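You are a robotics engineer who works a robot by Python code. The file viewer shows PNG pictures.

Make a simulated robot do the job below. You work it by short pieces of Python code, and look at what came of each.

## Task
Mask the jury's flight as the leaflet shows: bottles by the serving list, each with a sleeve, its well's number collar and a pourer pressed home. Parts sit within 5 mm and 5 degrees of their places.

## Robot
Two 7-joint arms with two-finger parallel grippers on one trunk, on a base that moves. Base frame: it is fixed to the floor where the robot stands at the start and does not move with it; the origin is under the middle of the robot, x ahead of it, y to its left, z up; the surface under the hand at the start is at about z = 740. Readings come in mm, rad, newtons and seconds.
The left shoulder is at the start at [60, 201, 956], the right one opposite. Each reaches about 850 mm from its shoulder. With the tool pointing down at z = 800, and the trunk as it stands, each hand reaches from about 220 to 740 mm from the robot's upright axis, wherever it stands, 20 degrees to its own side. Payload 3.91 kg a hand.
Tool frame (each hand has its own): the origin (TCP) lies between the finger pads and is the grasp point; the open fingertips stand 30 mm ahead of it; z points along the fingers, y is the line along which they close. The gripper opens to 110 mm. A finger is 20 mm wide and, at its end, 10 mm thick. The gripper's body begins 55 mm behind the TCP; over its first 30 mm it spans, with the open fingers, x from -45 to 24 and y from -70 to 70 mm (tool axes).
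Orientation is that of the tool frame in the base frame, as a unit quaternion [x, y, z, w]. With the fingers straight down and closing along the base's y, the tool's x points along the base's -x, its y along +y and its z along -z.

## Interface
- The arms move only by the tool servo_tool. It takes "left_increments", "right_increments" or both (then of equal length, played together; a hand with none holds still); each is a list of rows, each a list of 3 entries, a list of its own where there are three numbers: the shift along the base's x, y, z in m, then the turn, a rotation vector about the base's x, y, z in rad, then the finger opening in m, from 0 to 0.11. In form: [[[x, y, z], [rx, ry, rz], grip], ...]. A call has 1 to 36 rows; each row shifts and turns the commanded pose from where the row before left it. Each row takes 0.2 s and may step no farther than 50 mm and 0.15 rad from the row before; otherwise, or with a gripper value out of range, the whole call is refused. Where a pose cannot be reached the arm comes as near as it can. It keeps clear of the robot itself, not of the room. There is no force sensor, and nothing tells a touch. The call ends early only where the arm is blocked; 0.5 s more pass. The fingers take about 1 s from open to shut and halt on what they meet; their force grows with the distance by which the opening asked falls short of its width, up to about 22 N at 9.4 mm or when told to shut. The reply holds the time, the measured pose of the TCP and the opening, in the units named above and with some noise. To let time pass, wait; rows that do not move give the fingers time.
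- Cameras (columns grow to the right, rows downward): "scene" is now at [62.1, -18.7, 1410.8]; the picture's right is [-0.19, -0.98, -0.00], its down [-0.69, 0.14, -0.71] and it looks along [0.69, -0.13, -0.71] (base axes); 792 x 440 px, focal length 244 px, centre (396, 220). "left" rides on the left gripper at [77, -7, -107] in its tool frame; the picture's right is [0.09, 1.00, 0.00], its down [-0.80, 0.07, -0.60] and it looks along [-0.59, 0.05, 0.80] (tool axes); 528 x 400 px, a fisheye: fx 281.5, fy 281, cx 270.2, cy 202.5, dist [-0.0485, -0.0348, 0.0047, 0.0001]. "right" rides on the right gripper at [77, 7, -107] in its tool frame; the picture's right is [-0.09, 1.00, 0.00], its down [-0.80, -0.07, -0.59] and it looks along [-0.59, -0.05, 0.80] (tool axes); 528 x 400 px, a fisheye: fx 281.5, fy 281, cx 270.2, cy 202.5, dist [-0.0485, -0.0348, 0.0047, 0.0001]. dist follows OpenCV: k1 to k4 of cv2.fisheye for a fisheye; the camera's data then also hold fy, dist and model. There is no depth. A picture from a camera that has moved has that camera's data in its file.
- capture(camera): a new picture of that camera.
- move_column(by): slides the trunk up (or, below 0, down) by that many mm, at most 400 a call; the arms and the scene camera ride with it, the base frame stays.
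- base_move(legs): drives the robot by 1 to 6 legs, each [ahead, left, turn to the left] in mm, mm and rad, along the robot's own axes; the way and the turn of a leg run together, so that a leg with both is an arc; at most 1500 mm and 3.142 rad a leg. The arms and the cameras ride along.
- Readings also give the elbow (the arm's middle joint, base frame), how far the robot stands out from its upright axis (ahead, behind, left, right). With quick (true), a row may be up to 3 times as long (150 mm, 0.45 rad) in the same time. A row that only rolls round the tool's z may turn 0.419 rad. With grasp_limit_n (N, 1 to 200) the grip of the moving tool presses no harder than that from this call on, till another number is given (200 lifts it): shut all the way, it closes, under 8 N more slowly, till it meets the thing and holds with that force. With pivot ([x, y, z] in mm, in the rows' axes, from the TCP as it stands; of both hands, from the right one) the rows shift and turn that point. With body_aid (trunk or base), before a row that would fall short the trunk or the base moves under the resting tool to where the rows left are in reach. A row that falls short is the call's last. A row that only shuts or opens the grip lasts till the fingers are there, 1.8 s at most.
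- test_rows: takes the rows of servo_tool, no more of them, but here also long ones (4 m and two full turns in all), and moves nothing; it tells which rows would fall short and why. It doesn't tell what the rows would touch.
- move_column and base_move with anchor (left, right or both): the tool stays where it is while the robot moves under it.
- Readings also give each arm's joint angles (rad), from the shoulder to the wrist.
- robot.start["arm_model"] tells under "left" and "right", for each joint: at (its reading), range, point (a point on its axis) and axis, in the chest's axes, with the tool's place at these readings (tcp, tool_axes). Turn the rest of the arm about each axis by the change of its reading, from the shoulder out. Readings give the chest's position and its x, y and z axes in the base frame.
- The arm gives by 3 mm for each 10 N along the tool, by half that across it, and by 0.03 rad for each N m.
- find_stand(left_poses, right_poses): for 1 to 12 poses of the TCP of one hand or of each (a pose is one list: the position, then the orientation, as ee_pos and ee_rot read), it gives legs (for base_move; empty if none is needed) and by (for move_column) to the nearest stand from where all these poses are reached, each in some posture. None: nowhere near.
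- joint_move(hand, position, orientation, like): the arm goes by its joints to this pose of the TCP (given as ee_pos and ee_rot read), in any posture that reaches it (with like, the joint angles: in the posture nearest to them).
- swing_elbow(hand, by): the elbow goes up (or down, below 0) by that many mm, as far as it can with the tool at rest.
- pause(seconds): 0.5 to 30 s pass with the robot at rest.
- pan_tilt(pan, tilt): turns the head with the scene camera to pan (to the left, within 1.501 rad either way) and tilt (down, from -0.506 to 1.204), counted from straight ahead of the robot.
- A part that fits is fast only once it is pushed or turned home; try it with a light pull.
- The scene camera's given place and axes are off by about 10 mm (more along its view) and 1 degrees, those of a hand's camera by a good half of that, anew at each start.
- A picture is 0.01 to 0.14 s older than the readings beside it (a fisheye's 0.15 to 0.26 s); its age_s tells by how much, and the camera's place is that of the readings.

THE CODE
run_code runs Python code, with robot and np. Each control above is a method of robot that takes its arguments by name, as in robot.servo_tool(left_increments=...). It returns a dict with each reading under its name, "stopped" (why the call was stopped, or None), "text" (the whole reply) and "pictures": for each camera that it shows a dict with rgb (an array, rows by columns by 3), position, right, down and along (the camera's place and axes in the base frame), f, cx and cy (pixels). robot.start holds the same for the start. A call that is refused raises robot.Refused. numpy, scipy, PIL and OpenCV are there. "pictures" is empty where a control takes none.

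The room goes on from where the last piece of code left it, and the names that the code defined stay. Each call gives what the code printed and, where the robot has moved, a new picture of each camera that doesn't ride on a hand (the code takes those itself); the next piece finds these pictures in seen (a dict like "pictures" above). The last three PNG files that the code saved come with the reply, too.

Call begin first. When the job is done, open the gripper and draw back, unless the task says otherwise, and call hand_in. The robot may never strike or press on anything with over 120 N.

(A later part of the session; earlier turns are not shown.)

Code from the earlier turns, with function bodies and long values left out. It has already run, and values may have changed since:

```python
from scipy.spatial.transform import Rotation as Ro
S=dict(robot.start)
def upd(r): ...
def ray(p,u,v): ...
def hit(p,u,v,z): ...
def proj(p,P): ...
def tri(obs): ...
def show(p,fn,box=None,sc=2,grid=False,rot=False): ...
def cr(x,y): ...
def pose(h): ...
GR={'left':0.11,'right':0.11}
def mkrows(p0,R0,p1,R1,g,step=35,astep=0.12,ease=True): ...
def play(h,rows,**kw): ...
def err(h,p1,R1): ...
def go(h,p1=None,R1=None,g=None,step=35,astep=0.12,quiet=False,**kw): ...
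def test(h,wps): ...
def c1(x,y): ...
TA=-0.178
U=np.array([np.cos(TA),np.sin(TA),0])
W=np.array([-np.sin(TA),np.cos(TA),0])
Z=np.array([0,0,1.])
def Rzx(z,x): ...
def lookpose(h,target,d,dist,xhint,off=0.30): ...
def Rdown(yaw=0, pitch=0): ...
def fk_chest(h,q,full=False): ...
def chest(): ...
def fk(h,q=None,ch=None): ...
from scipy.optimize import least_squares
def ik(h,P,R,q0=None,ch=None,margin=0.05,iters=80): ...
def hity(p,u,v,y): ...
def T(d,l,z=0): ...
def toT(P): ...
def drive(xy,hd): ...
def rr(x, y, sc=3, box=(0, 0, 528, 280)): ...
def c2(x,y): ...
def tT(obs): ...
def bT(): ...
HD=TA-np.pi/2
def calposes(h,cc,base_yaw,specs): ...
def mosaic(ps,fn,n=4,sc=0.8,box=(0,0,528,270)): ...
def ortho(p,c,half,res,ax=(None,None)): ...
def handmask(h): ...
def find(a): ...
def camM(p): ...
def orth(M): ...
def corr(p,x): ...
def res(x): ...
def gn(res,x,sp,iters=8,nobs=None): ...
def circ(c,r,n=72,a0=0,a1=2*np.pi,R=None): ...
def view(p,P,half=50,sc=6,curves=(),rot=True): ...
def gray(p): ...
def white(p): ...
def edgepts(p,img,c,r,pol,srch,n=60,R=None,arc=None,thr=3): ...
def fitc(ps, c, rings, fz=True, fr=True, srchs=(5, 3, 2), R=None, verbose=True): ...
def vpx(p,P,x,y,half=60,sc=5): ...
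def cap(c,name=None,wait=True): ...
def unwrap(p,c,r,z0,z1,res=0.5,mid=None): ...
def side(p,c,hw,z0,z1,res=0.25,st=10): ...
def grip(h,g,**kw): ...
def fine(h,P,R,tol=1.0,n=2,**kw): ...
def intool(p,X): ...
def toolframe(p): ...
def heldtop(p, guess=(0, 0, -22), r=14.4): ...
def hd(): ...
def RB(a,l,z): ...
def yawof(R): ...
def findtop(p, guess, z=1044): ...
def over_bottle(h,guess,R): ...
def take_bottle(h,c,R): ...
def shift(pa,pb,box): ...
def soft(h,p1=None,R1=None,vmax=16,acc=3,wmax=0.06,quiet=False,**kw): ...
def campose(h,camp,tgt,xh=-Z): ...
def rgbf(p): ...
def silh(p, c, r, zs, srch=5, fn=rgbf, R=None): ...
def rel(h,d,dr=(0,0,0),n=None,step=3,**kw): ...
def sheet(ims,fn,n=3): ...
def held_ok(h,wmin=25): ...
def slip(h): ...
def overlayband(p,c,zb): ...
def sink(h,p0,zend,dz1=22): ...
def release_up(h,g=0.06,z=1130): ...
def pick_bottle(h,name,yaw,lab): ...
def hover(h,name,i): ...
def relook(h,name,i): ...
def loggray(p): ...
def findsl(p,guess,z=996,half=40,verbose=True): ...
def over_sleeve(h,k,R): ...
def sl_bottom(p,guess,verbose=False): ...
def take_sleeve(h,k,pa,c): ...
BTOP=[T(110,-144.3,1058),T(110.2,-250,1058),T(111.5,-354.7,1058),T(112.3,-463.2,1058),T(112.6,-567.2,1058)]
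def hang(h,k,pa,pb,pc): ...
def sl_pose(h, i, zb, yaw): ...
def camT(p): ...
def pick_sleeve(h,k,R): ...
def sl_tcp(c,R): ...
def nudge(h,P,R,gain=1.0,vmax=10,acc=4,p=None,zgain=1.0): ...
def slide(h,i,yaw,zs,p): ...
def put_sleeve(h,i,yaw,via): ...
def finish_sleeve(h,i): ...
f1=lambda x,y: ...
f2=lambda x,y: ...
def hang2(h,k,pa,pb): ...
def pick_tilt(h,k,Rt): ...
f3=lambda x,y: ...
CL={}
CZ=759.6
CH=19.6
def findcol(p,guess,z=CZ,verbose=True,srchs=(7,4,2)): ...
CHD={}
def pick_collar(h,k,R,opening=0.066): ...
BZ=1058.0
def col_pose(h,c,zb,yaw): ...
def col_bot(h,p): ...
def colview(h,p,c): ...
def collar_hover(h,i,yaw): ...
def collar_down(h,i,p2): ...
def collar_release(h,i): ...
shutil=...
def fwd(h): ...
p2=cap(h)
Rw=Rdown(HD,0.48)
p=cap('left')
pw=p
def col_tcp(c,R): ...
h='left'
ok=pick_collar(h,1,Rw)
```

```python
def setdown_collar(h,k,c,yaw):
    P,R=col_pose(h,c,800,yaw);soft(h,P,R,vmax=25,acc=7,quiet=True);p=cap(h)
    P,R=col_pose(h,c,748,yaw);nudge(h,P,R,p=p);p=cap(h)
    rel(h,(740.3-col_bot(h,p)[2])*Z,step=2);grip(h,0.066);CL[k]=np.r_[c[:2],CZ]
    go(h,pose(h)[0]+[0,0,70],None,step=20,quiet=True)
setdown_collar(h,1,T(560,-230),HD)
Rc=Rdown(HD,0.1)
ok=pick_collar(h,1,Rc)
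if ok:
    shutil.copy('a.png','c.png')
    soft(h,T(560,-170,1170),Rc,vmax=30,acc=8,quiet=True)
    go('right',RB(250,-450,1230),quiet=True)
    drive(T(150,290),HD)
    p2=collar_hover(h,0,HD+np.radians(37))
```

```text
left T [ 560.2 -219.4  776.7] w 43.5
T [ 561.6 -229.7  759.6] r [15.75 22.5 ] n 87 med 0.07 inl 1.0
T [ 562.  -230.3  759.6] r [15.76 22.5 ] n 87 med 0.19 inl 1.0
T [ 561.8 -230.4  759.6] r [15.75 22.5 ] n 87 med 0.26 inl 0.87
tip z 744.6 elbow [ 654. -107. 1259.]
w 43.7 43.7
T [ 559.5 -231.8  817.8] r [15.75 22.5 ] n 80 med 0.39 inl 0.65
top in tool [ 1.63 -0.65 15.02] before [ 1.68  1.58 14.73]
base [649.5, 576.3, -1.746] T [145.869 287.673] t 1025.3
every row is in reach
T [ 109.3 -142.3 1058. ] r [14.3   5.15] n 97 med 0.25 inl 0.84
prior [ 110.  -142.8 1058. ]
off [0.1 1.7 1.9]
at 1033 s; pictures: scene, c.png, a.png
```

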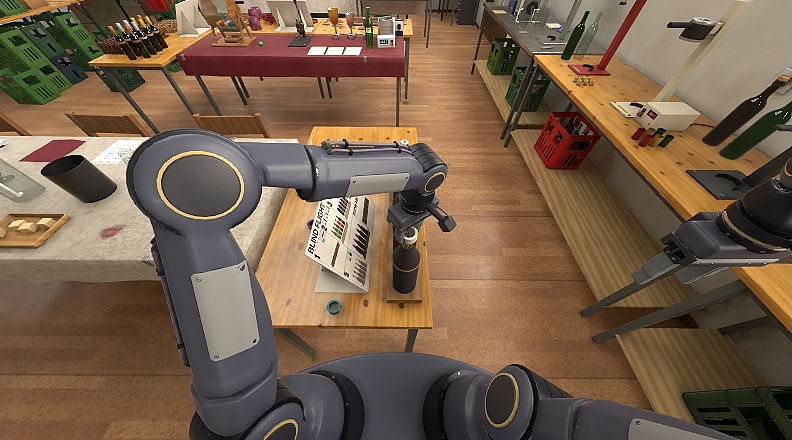

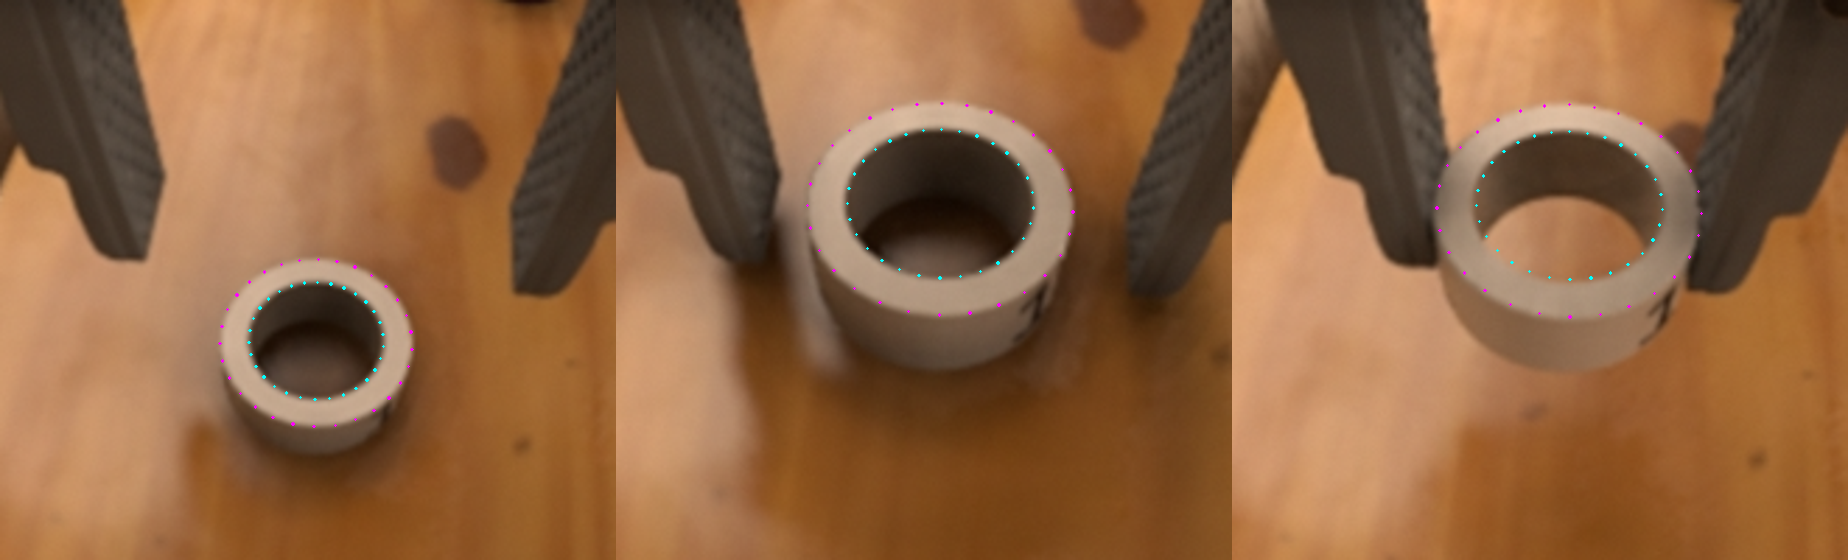

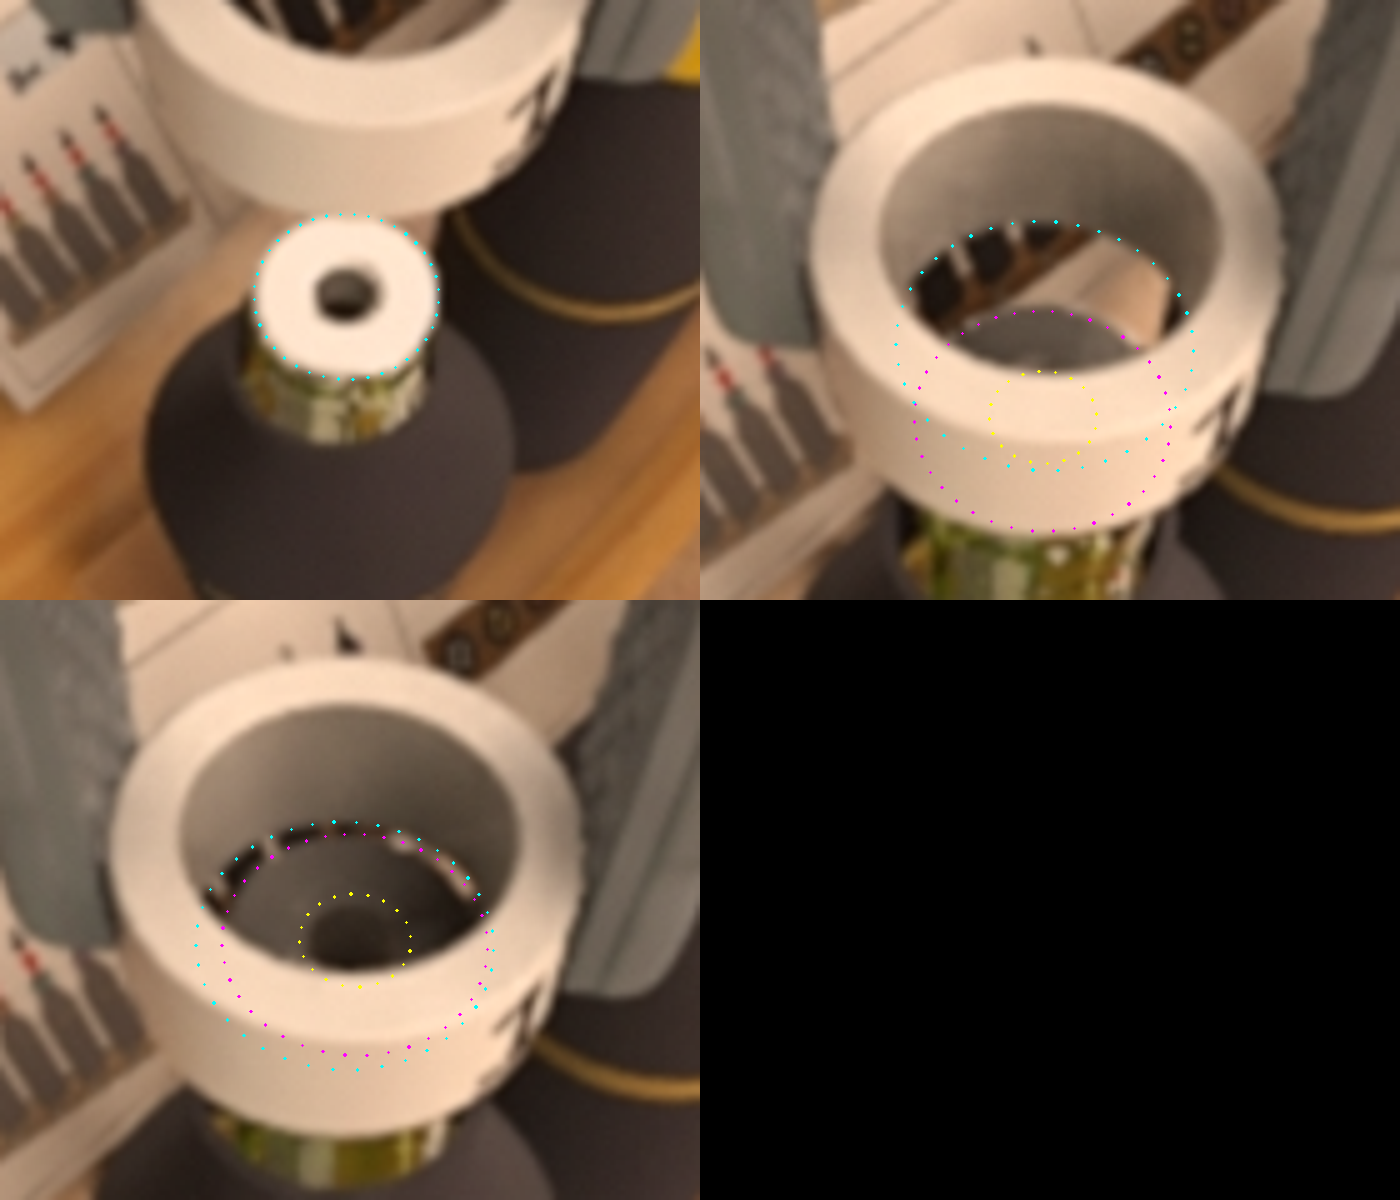

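```python
rel(h,-1.0*W);p2=cap(h);print((toT(col_bot(h,p2))-toT(BTOP[0])).round(1))
sheet([colview(h,p2,BTOP[0])],'c.png')
ok,p4=collar_down(h,0,p2)
if ok: collar_release(h,0)
```

```text
left T [ 110.2 -141.1 1094.3] w 43.7
[0.1 1.2 2. ]
left T [ 109.9 -140.7 1091.5] w 43.7
z 1055.7389419988958
BLOCKED
at 1036 s; pictures: scene, c.png, a.png
```

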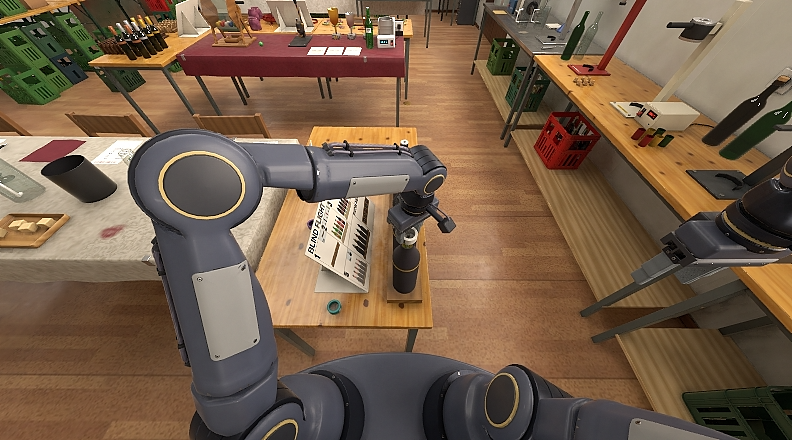

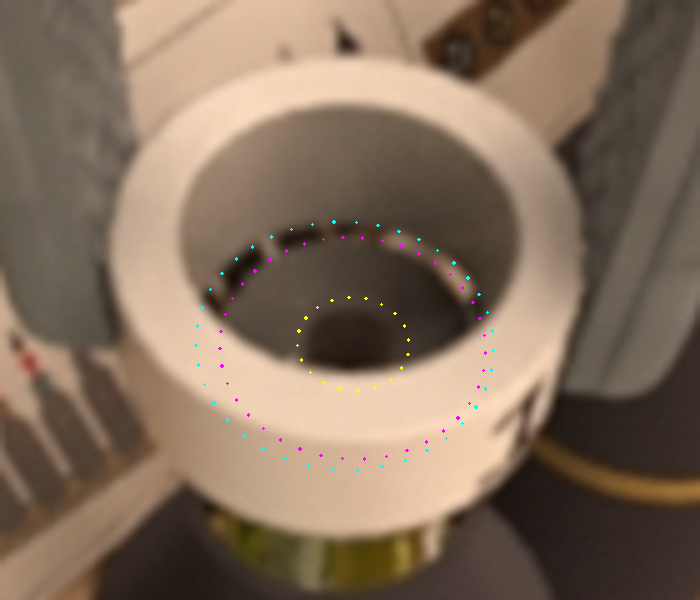

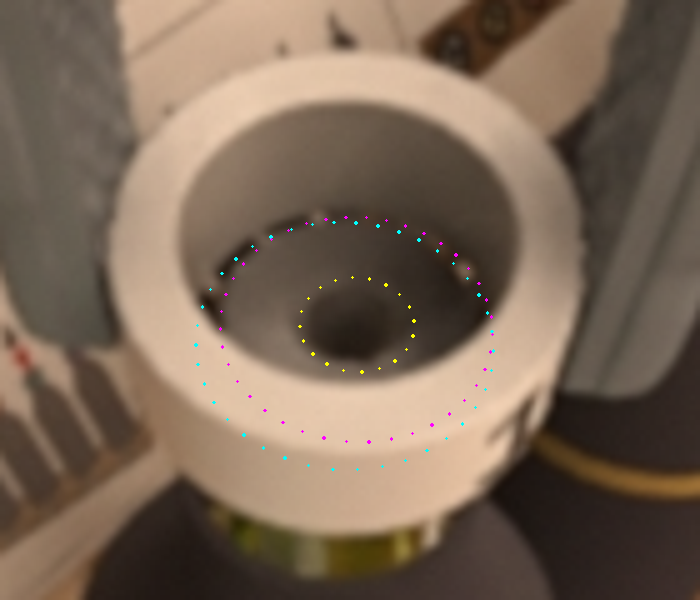

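```python
rel(h,25*Z,step=5);p=cap(h)
def refit_collar(h,p):
    s=CHD[h];q=toolframe(p);best=None
    # pivot about the pad axis through the collar's grip point
    piv=s['m']-8*s['up'];R0=Ro.from_rotvec(np.cross(Z,s['up'])/np.linalg.norm(np.cross(Z,s['up']))*np.arccos(s['up'][2]))
    x=np.zeros(3);img=rgbf(p)
    def model(x):
        D=Ro.from_rotvec([0,x[0],0]);m=piv+D.apply(s['m']-piv)+[x[1],x[2],0];return m,D*R0,D.apply(s['up'])
    for sr in (4,2,1.5):
        m,R,up=model(x);E=[]
        for r_,dz,lo,hi in ((15.8,0,-1,1),(22.5,0,-1,-.3),(22.5,-CH,.6,1),(15.8,-CH,-1,-.7)):
            e,nr,ok=edgepts(q,img,m+up*dz,r_,0,sr,R=R,thr=10);cs=(circ(0*m,1,60,R=R))[:,0];E.append((r_,dz,e,nr,ok&(cs>=lo)&(cs<=hi)))
        def f(x):
            m,R,up=model(x);return np.concatenate([(((proj(q,circ(m+up*dz,r_,60,R=R))-e)*nr).sum(1))[ok] for r_,dz,e,nr,ok in E])
        so=least_squares(f,x,loss='cauchy',f_scale=.4,x_scale=[.02,1,1]);x=so.x
    m,R,up=model(x);print('tilt deg',np.degrees(x[0]).round(1),x[1:].round(2),'med',np.median(abs(so.fun)).round(2))
    return m,up,view(q,m-8*up,(70,60),5,[circ(m,15.8,40,R=R),circ(m,22.5,40,R=R),circ(m-CH*up,22.5,40,R=R),circ(m-CH*up,15.8,40,R=R)])
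m0,u0,i0=refit_collar(h,CHD[h]['ref']);m1,u1,i1=refit_collar(h,p);sheet([i0,i1],'a.png')
```

```text
left T [ 109.4 -141.9 1111.5] w 43.5
tilt deg -1.1 [0.27 0.1 ] med 0.33
tilt deg -4.9 [0.41 0.07] med 0.46
at 1037 s; pictures: scene, a.png
```

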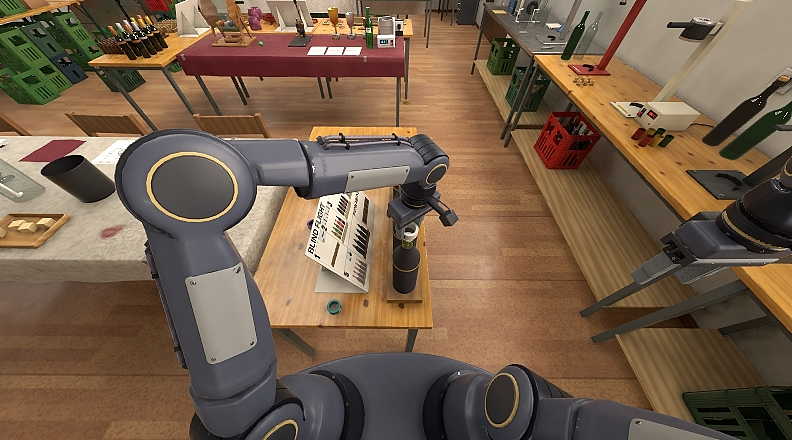

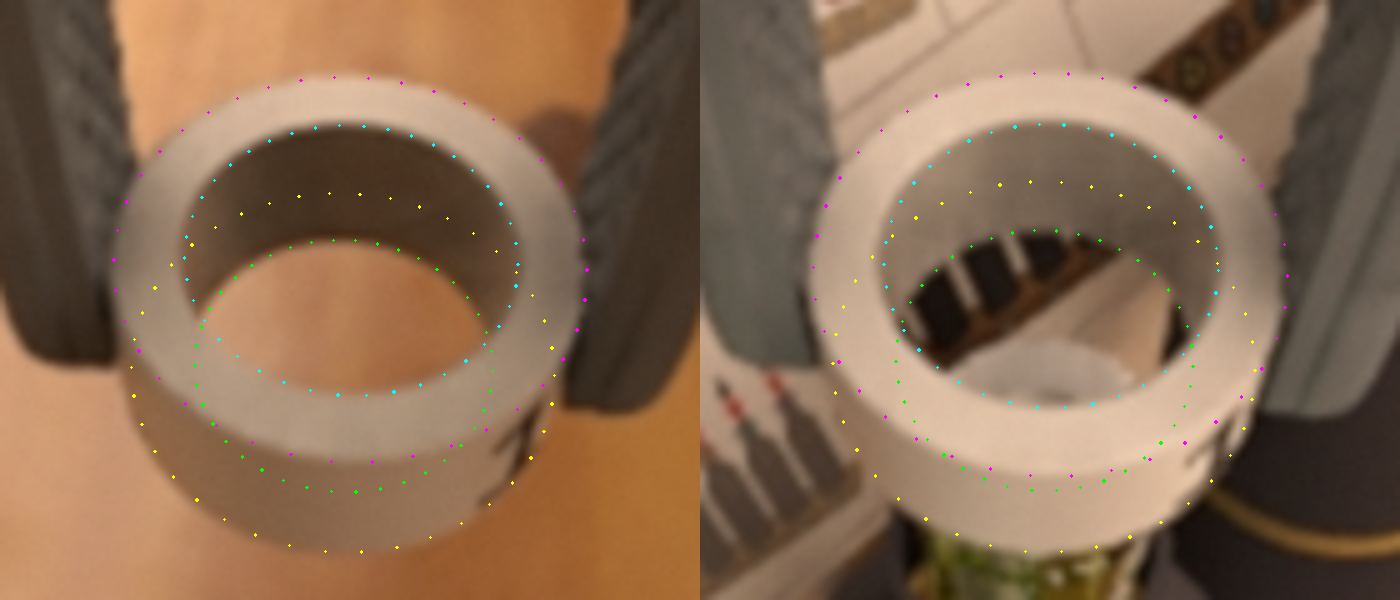

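```python
CHD[h]['m']=m1;CHD[h]['up']=Ro.from_rotvec([0,np.radians(0.5),0]).apply(u1)
def collar_center(h,i,yaw,p,n=4):
    c=BTOP[i]
    for k in range(n):
        P,R=col_pose(h,c,BZ+2.5+(3 if k==0 else 0),yaw);nudge(h,P,R,1.0 if k==0 else 0.9,p=p);p=cap(h)
        off=toT(col_bot(h,p))-toT(c);print('off',off.round(1))
        if k and np.hypot(*off[:2])<0.6: break
    sheet([colview(h,p,c)],'c.png');return p
p2=collar_center(h,0,HD+np.radians(37),p)
```

```text
off [-0.9 -0.1  7.7]
off [0.3 0.8 0.5]
off [0.8 0.6 3.4]
off [-0.4 -1.3  3. ]
at 1043 s; pictures: scene, c.png
```

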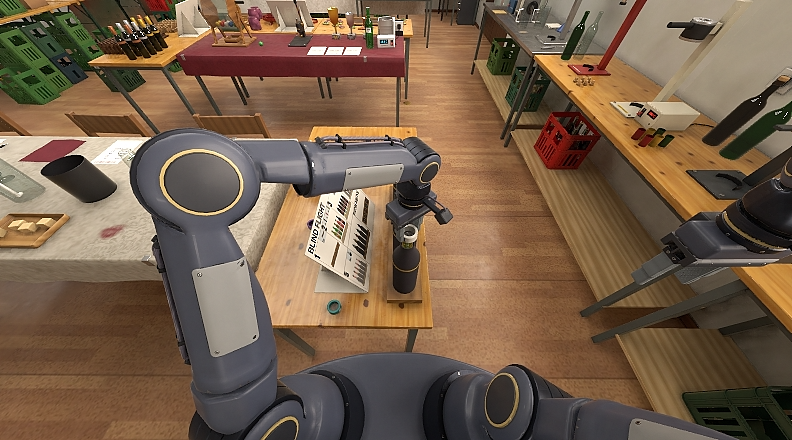

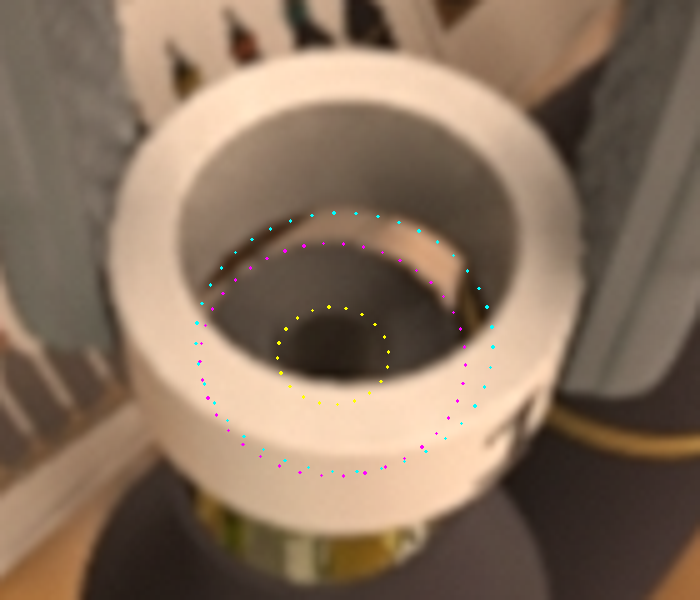

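```python
def center_xy(h,fn,target,p,tol=0.55,n=4,gain=0.8):
    for k in range(n):
        off=fn(p)-target;off[2]=0
        if np.linalg.norm(off)<tol: break
        upd(robot.servo_tool(**{h+'_increments':[[(-gain*off/1000).tolist(),[0,0,0],GR[h]]]}));p=cap(h);print('off',(toT(fn(p))-toT(target)).round(1))
    return p
p2=center_xy(h,lambda p:col_bot(h,p),BTOP[0],p2)
sheet([colview(h,p2,BTOP[0])],'c.png')
ok,p4=collar_down(h,0,p2)
if ok: collar_release(h,0)
```

```text
off [-0.2 -0.5  1.4]
left T [ 111.5 -144.7 1091.6] w 43.5
z 1051.7782301300892
left T [ 110.9 -143.5 1066. ] w 43.5
z 1030.1660728480542
T [ 111.1 -143.7 1048.3] r [15.75 22.5 ] n 62 med 0.15 inl 0.85
T [ 110.1 -143.  1058. ] r [14.3   5.15] n 86 med 0.36 inl 0.69
at 1050 s; pictures: scene, c.png, a.png, b.png
```

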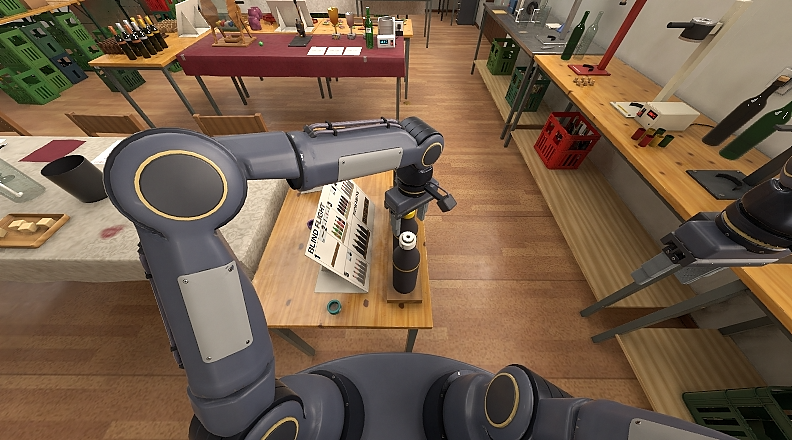

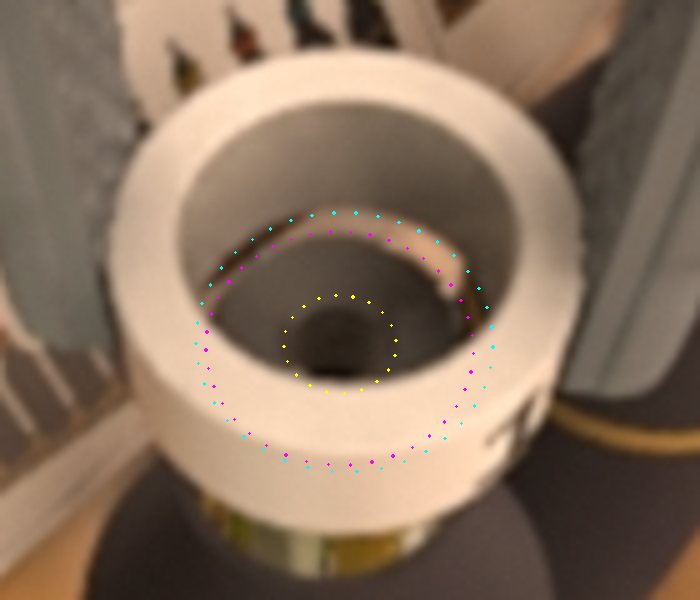

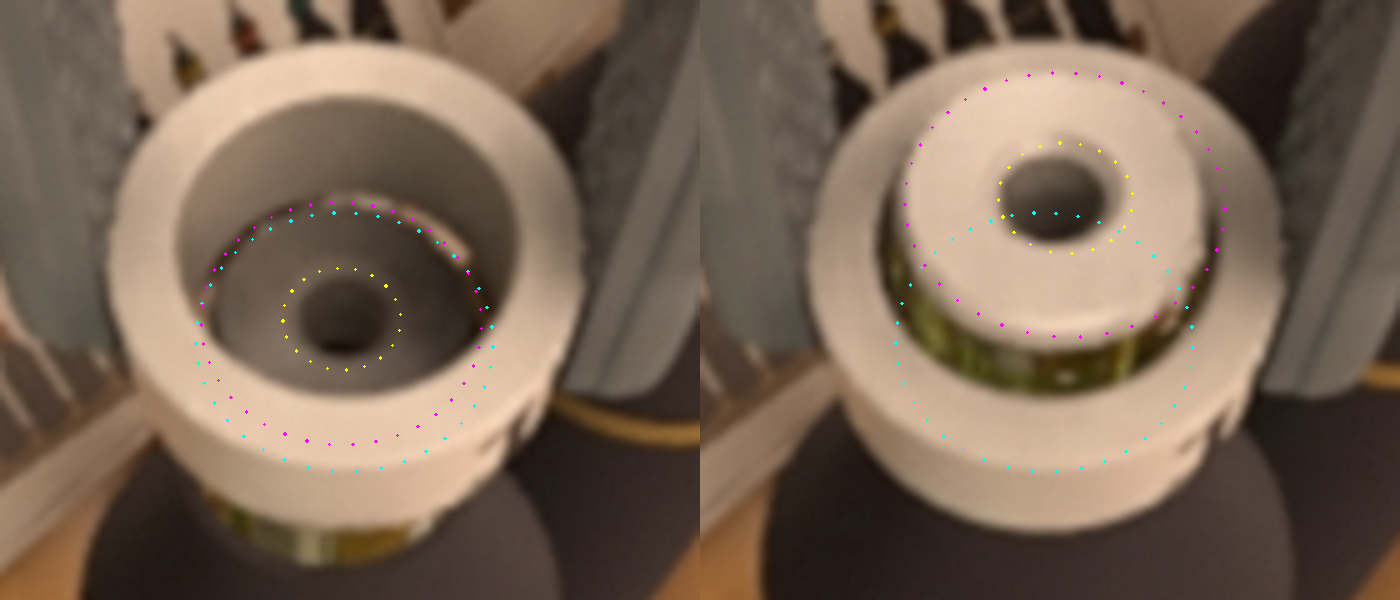

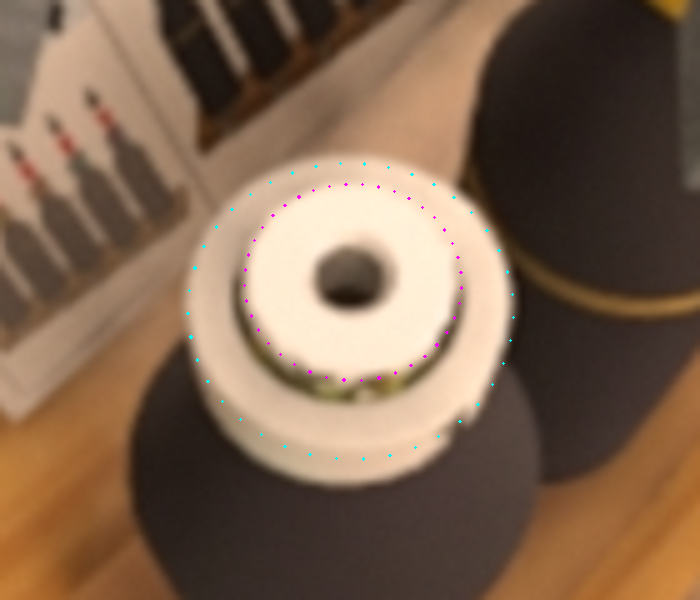

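```python
go('left',T(300,-50,1220),Rdown(HD,0),quiet=True)
p1,R1=campose('right',T(-150,-170,1050),T(110,-200,1030));print(toT(p1))
r=test('right',[(p1+[0,0,60]-U*120,R1),(p1,R1)])
if 'every row' in r['text']:
    go('right',p1+[0,0,60]-U*120,R1,g=0.11,quiet=True);go('right',p1,R1,quiet=True);pv=cap('right')
    sheet([side(pv,BTOP[i],40,1000,1080,res=.13) for i in range(3)],'a.png');show(pv,'b.png',(0,0,528,280),3,rot=True)
```

```text
[ -23.836 -191.604 1082.296]
every row is in reach
at 1059 s; pictures: scene, a.png, b.png
```

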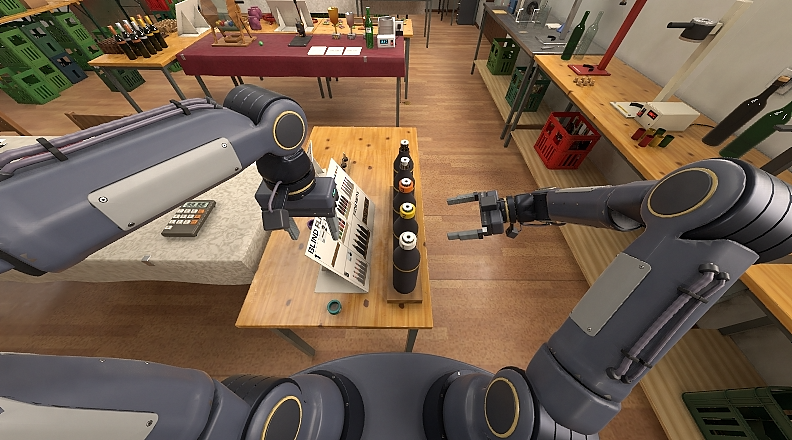

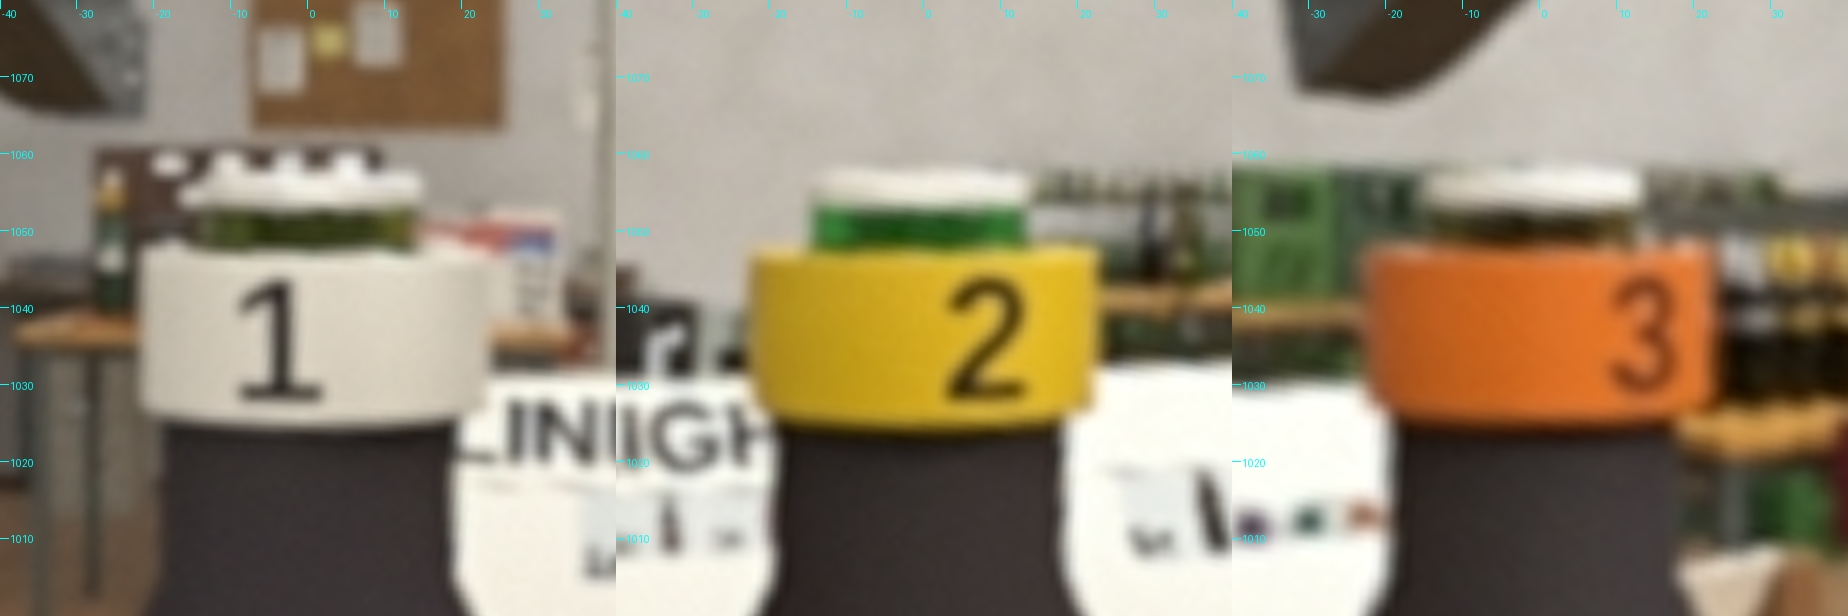

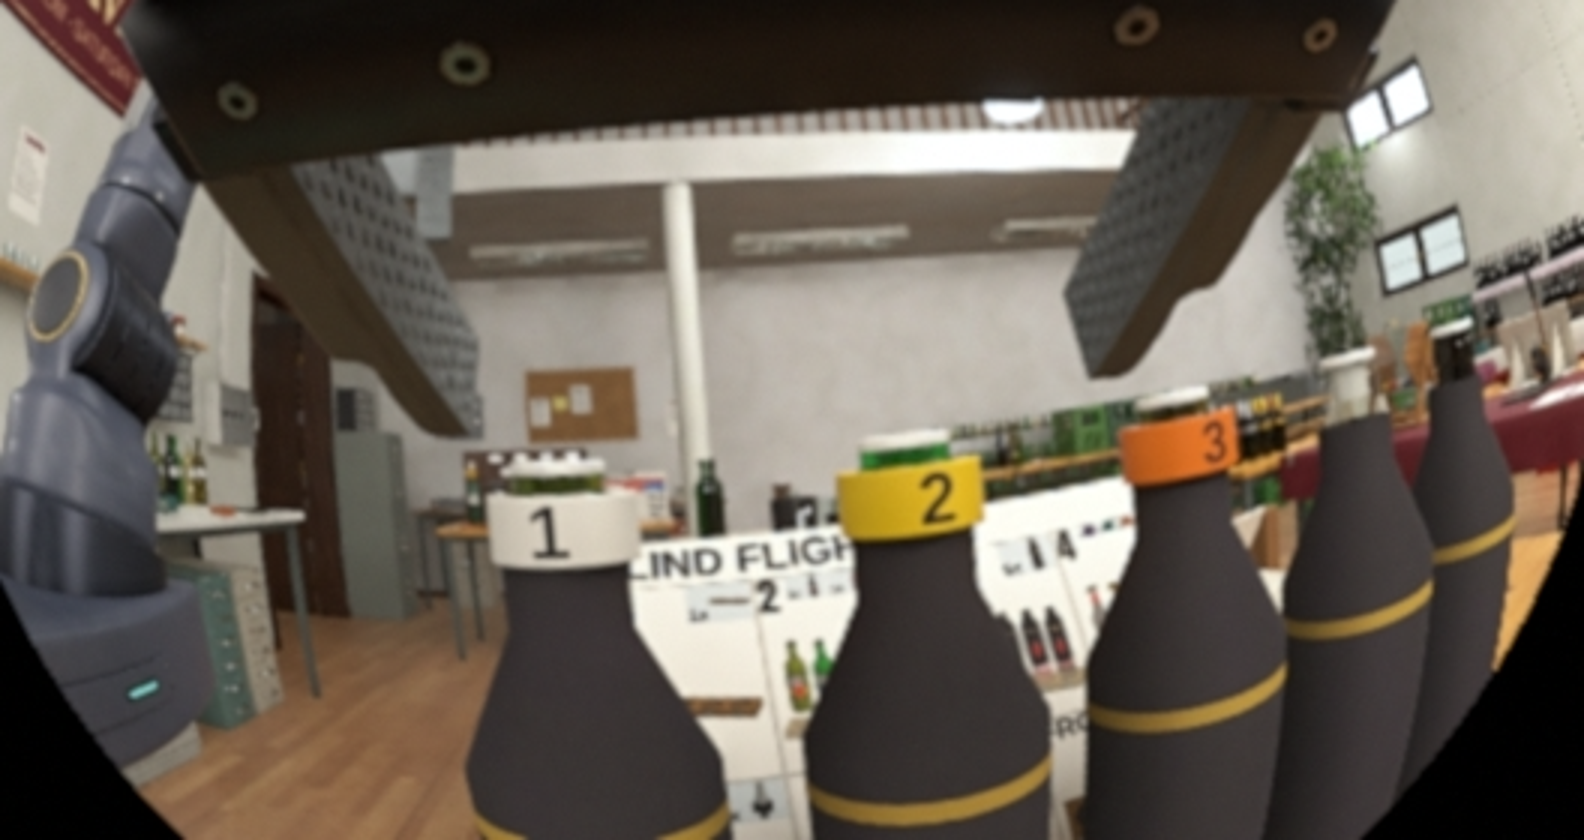

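```python
go('right',p1+[0,0,130]-U*130,None,quiet=True);go('right',RB(280,-380,1250),Rdown(hd(),0),quiet=True)
go('left',RB(330,250,1230),Rdown(hd(),0.16),quiet=True)
drive(T(350,265),HD)
h='left';Rc=Rdown(HD,0.16);g=col_tcp(CL[5],Rc)
print('rib foot',toT(hit(pw,*rr(1247,520),743)))
r=test(h,[(T(540,-300,1130),Rc),(T(520,-400,900),Rc),(g+[0,0,60],Rc),(g,Rc)])
if 'every row' in r['text']:
    go(h,T(540,-300,1130),Rc,g=0.066,quiet=True);go(h,T(525,-400,900),Rc,quiet=True);print(toT(fk(h)[2][3:]))
    ok=pick_collar(h,5,Rc)
```

```text
base [843.8, 518.1, -1.744] T [347.404 264.796] t 1068.2
rib foot [ 416.931 -454.196  743.   ]
every row is in reach
[[ 604.343 -105.073 1252.471]
 [ 578.48  -188.608 1204.42 ]
 [ 523.453 -366.278 1102.279]
 [ 523.619 -377.321 1033.155]]
T [ 495.  -413.6  759.6] r [15.75 22.5 ] n 82 med 0.2 inl 0.9
T [ 494.8 -413.9  759.6] r [15.75 22.5 ] n 79 med 0.27 inl 0.81
T [ 494.6 -414.3  759.6] r [15.75 22.5 ] n 83 med 0.36 inl 0.69
tip z 745.4 elbow [ 572. -130. 1154.]
w 43.0 43.0
T [ 496.1 -414.9  819. ] r [15.75 22.5 ] n 63 med 0.28 inl 0.84
top in tool [-1.45 -0.   15.81] before [-1.51 -0.28 15.84]
at 1082 s; pictures: scene, a.png
```

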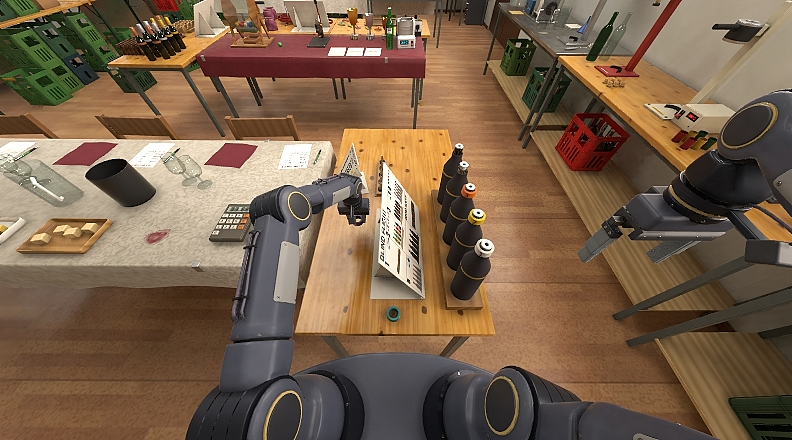

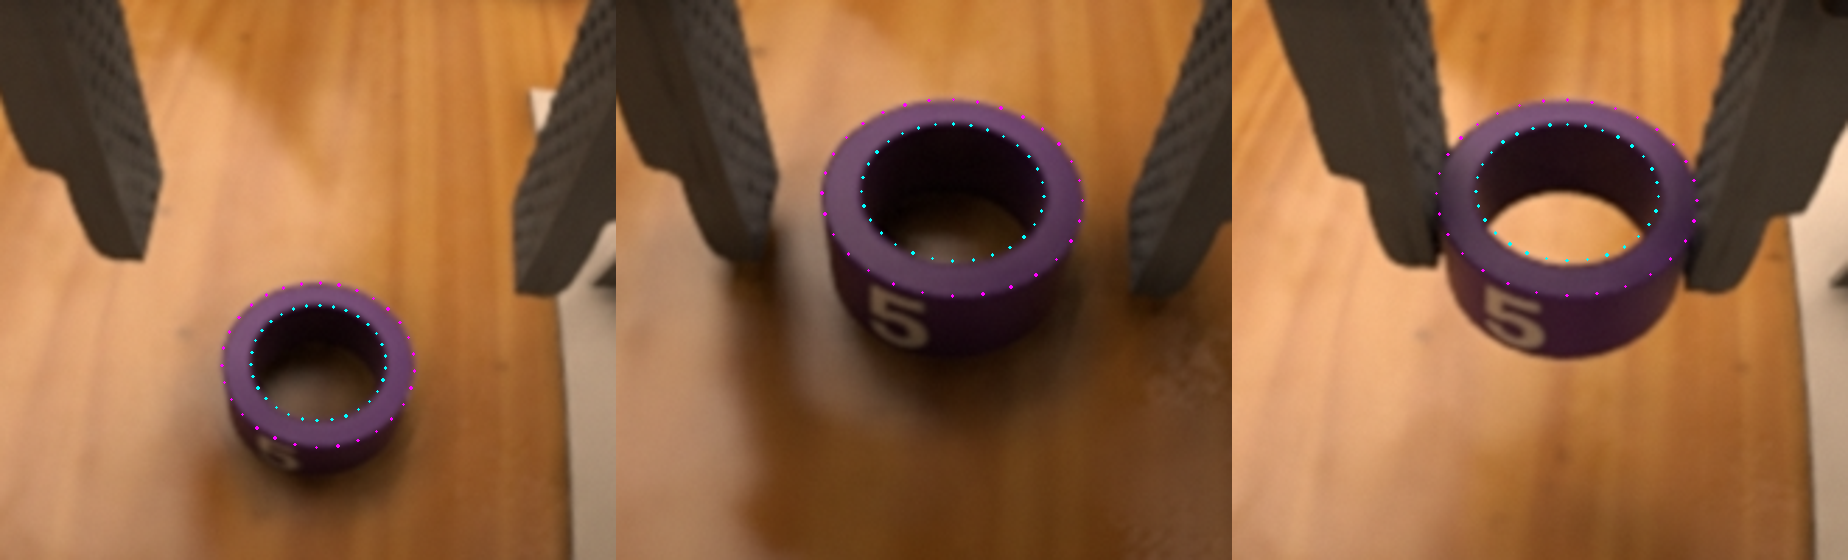

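```python
soft(h,T(530,-400,900),Rc,vmax=30,acc=8,quiet=True);soft(h,T(560,-300,1170),Rc,vmax=30,acc=8,quiet=True);soft(h,RB(280,400,1250),Rc,vmax=35,acc=9,quiet=True)
print(S['left_width'])
drive(T(380,340),HD)
h='right'
go(h,T(340,-10,1150),Rc,g=0.066,quiet=True);go(h,T(347,-30,900),Rc,quiet=True);print(toT(fk(h)[2][3:]))
ok=pick_collar(h,4,Rc)
```

```text
42.9
base [887.2, 590.7, -1.745] T [377.264 343.933] t 1092.5
[[ 172.452   30.613 1361.576]
 [ 228.973   22.345 1279.682]
 [ 348.944    4.64  1105.606]
 [ 348.974   -6.924 1036.567]]
T [347.9 -63.7 759.6] r [15.76 22.5 ] n 87 med 0.24 inl 1.0
T [347.7 -63.9 759.6] r [15.76 22.5 ] n 87 med 0.28 inl 0.84
T [348.1 -63.2 759.6] r [15.75 22.5 ] n 87 med 0.24 inl 0.99
tip z 743.1 elbow [ 220.  -31. 1260.]
w 43.7 43.7
T [348.  -65.5 821.2] r [15.75 22.5 ] n 64 med 0.21 inl 0.89
top in tool [ 0.23 -0.03 14.07] before [ 0.59  0.83 13.17]
at 1107 s; pictures: scene, a.png
```

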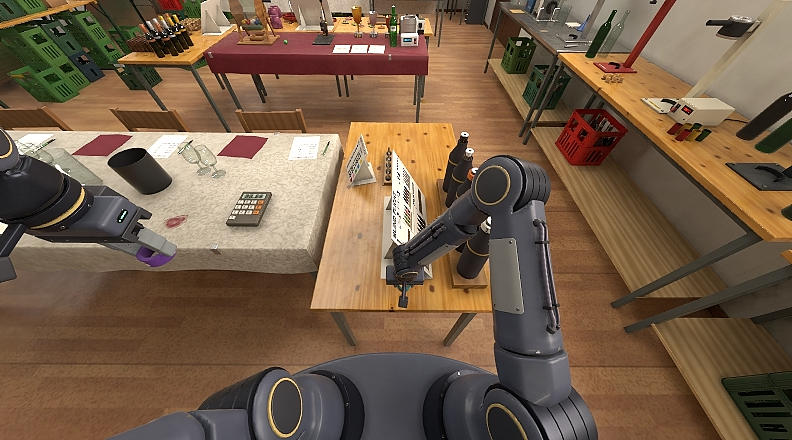

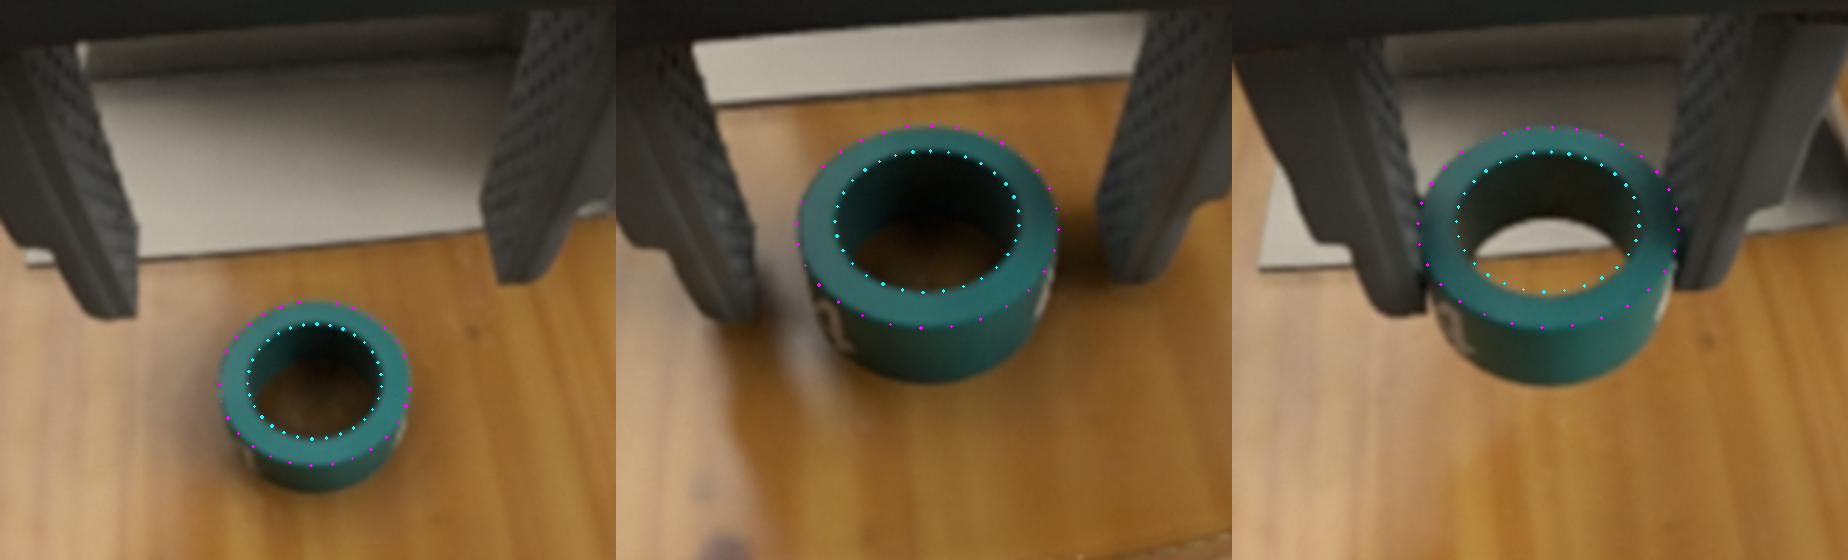

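```python
soft(h,T(347,-25,950),Rc,vmax=30,acc=8,quiet=True);soft(h,T(300,0,1220),Rc,vmax=35,acc=9,quiet=True);soft(h,RB(300,-350,1250),Rc,vmax=35,acc=9,quiet=True)
drive(T(380,480),HD);drive(T(-430,480),HD);drive(T(-430,480),TA);drive(T(-430,-560),TA);drive(T(-260,-560),TA)
print(S['left_width'],S['right_width'])
yaw4=HD+np.radians(144.5)
p2=collar_hover(h,3,yaw4)
p2=center_xy(h,lambda p:col_bot(h,p),BTOP[3],p2)
sheet([colview(h,p2,BTOP[3])],'c.png')
```

```text
base [916.3, 726.3, -1.744] T [381.894 482.543] t 1117.3
base [98.7, 860.9, -1.717] T [-446.62   470.251] t 1121.6
base [113.4, 866.1, -0.153] T [-433.073  477.971] t 1126.6
base [-76.4, -156.3, -0.191] T [-438.846 -561.881] t 1132.3
base [102.7, -185.5, -0.183] T [-257.406 -558.908] t 1134.5
42.9 43.7
every row is in reach
T [ 112.4 -463.  1058. ] r [14.3   5.15] n 97 med 0.3 inl 0.9
prior [ 112.  -463.5 1058. ]
off [-0.9 -0.5  3. ]
off [0.1 0.1 2.9]
at 1145 s; pictures: scene, a.png, c.png
```

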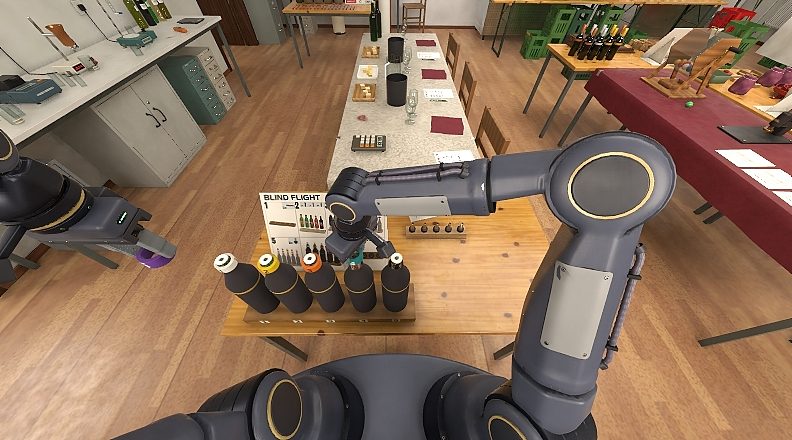

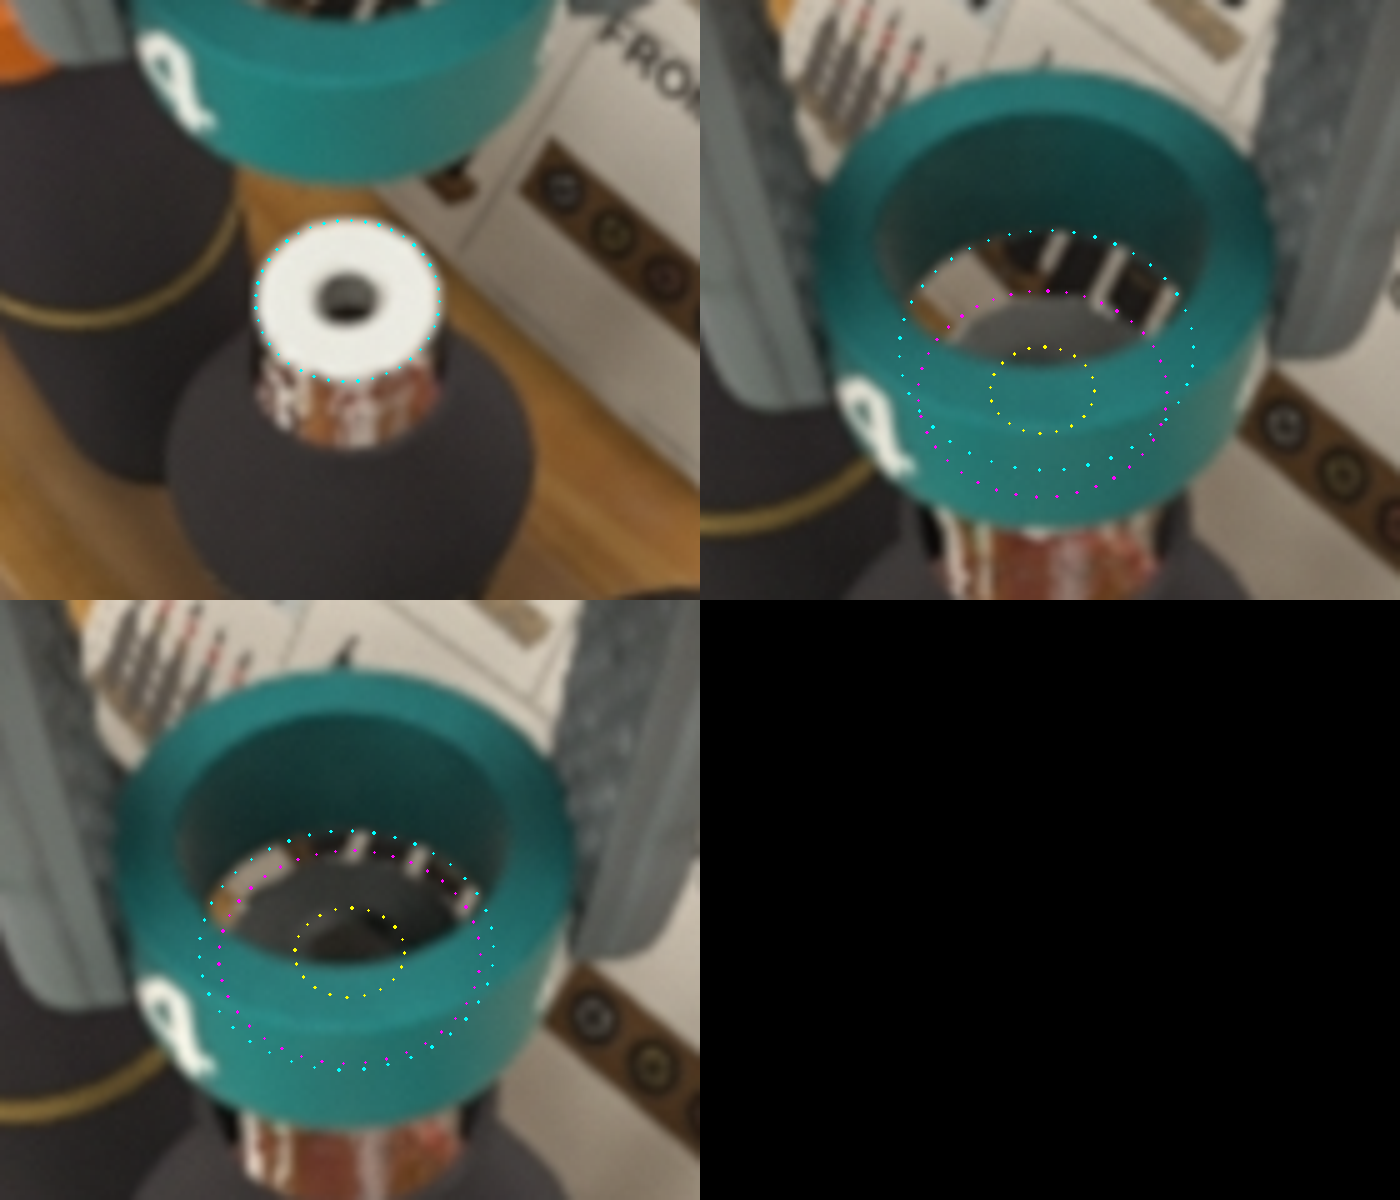

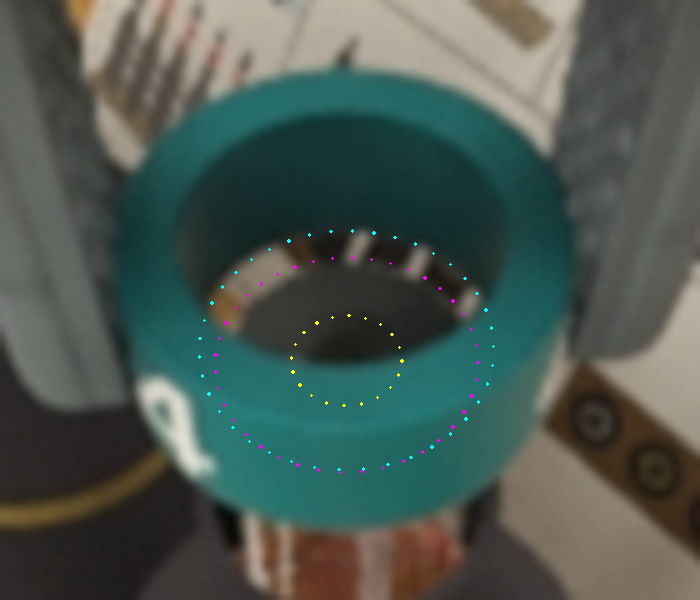

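```python
import inspect
h='right'
rel(h,-0.4*fwd(h)-1*Z);p2=cap(h)
print(toT(col_bot(h,p2))-toT(BTOP[3]))
show(p2,'a.png',(0,0,528,280),3,rot=True)
```

```text
right T [ 111.4 -464.7 1093.5] w 43.7
[0.578 0.408 1.702]
at 1146 s; pictures: scene, a.png
```

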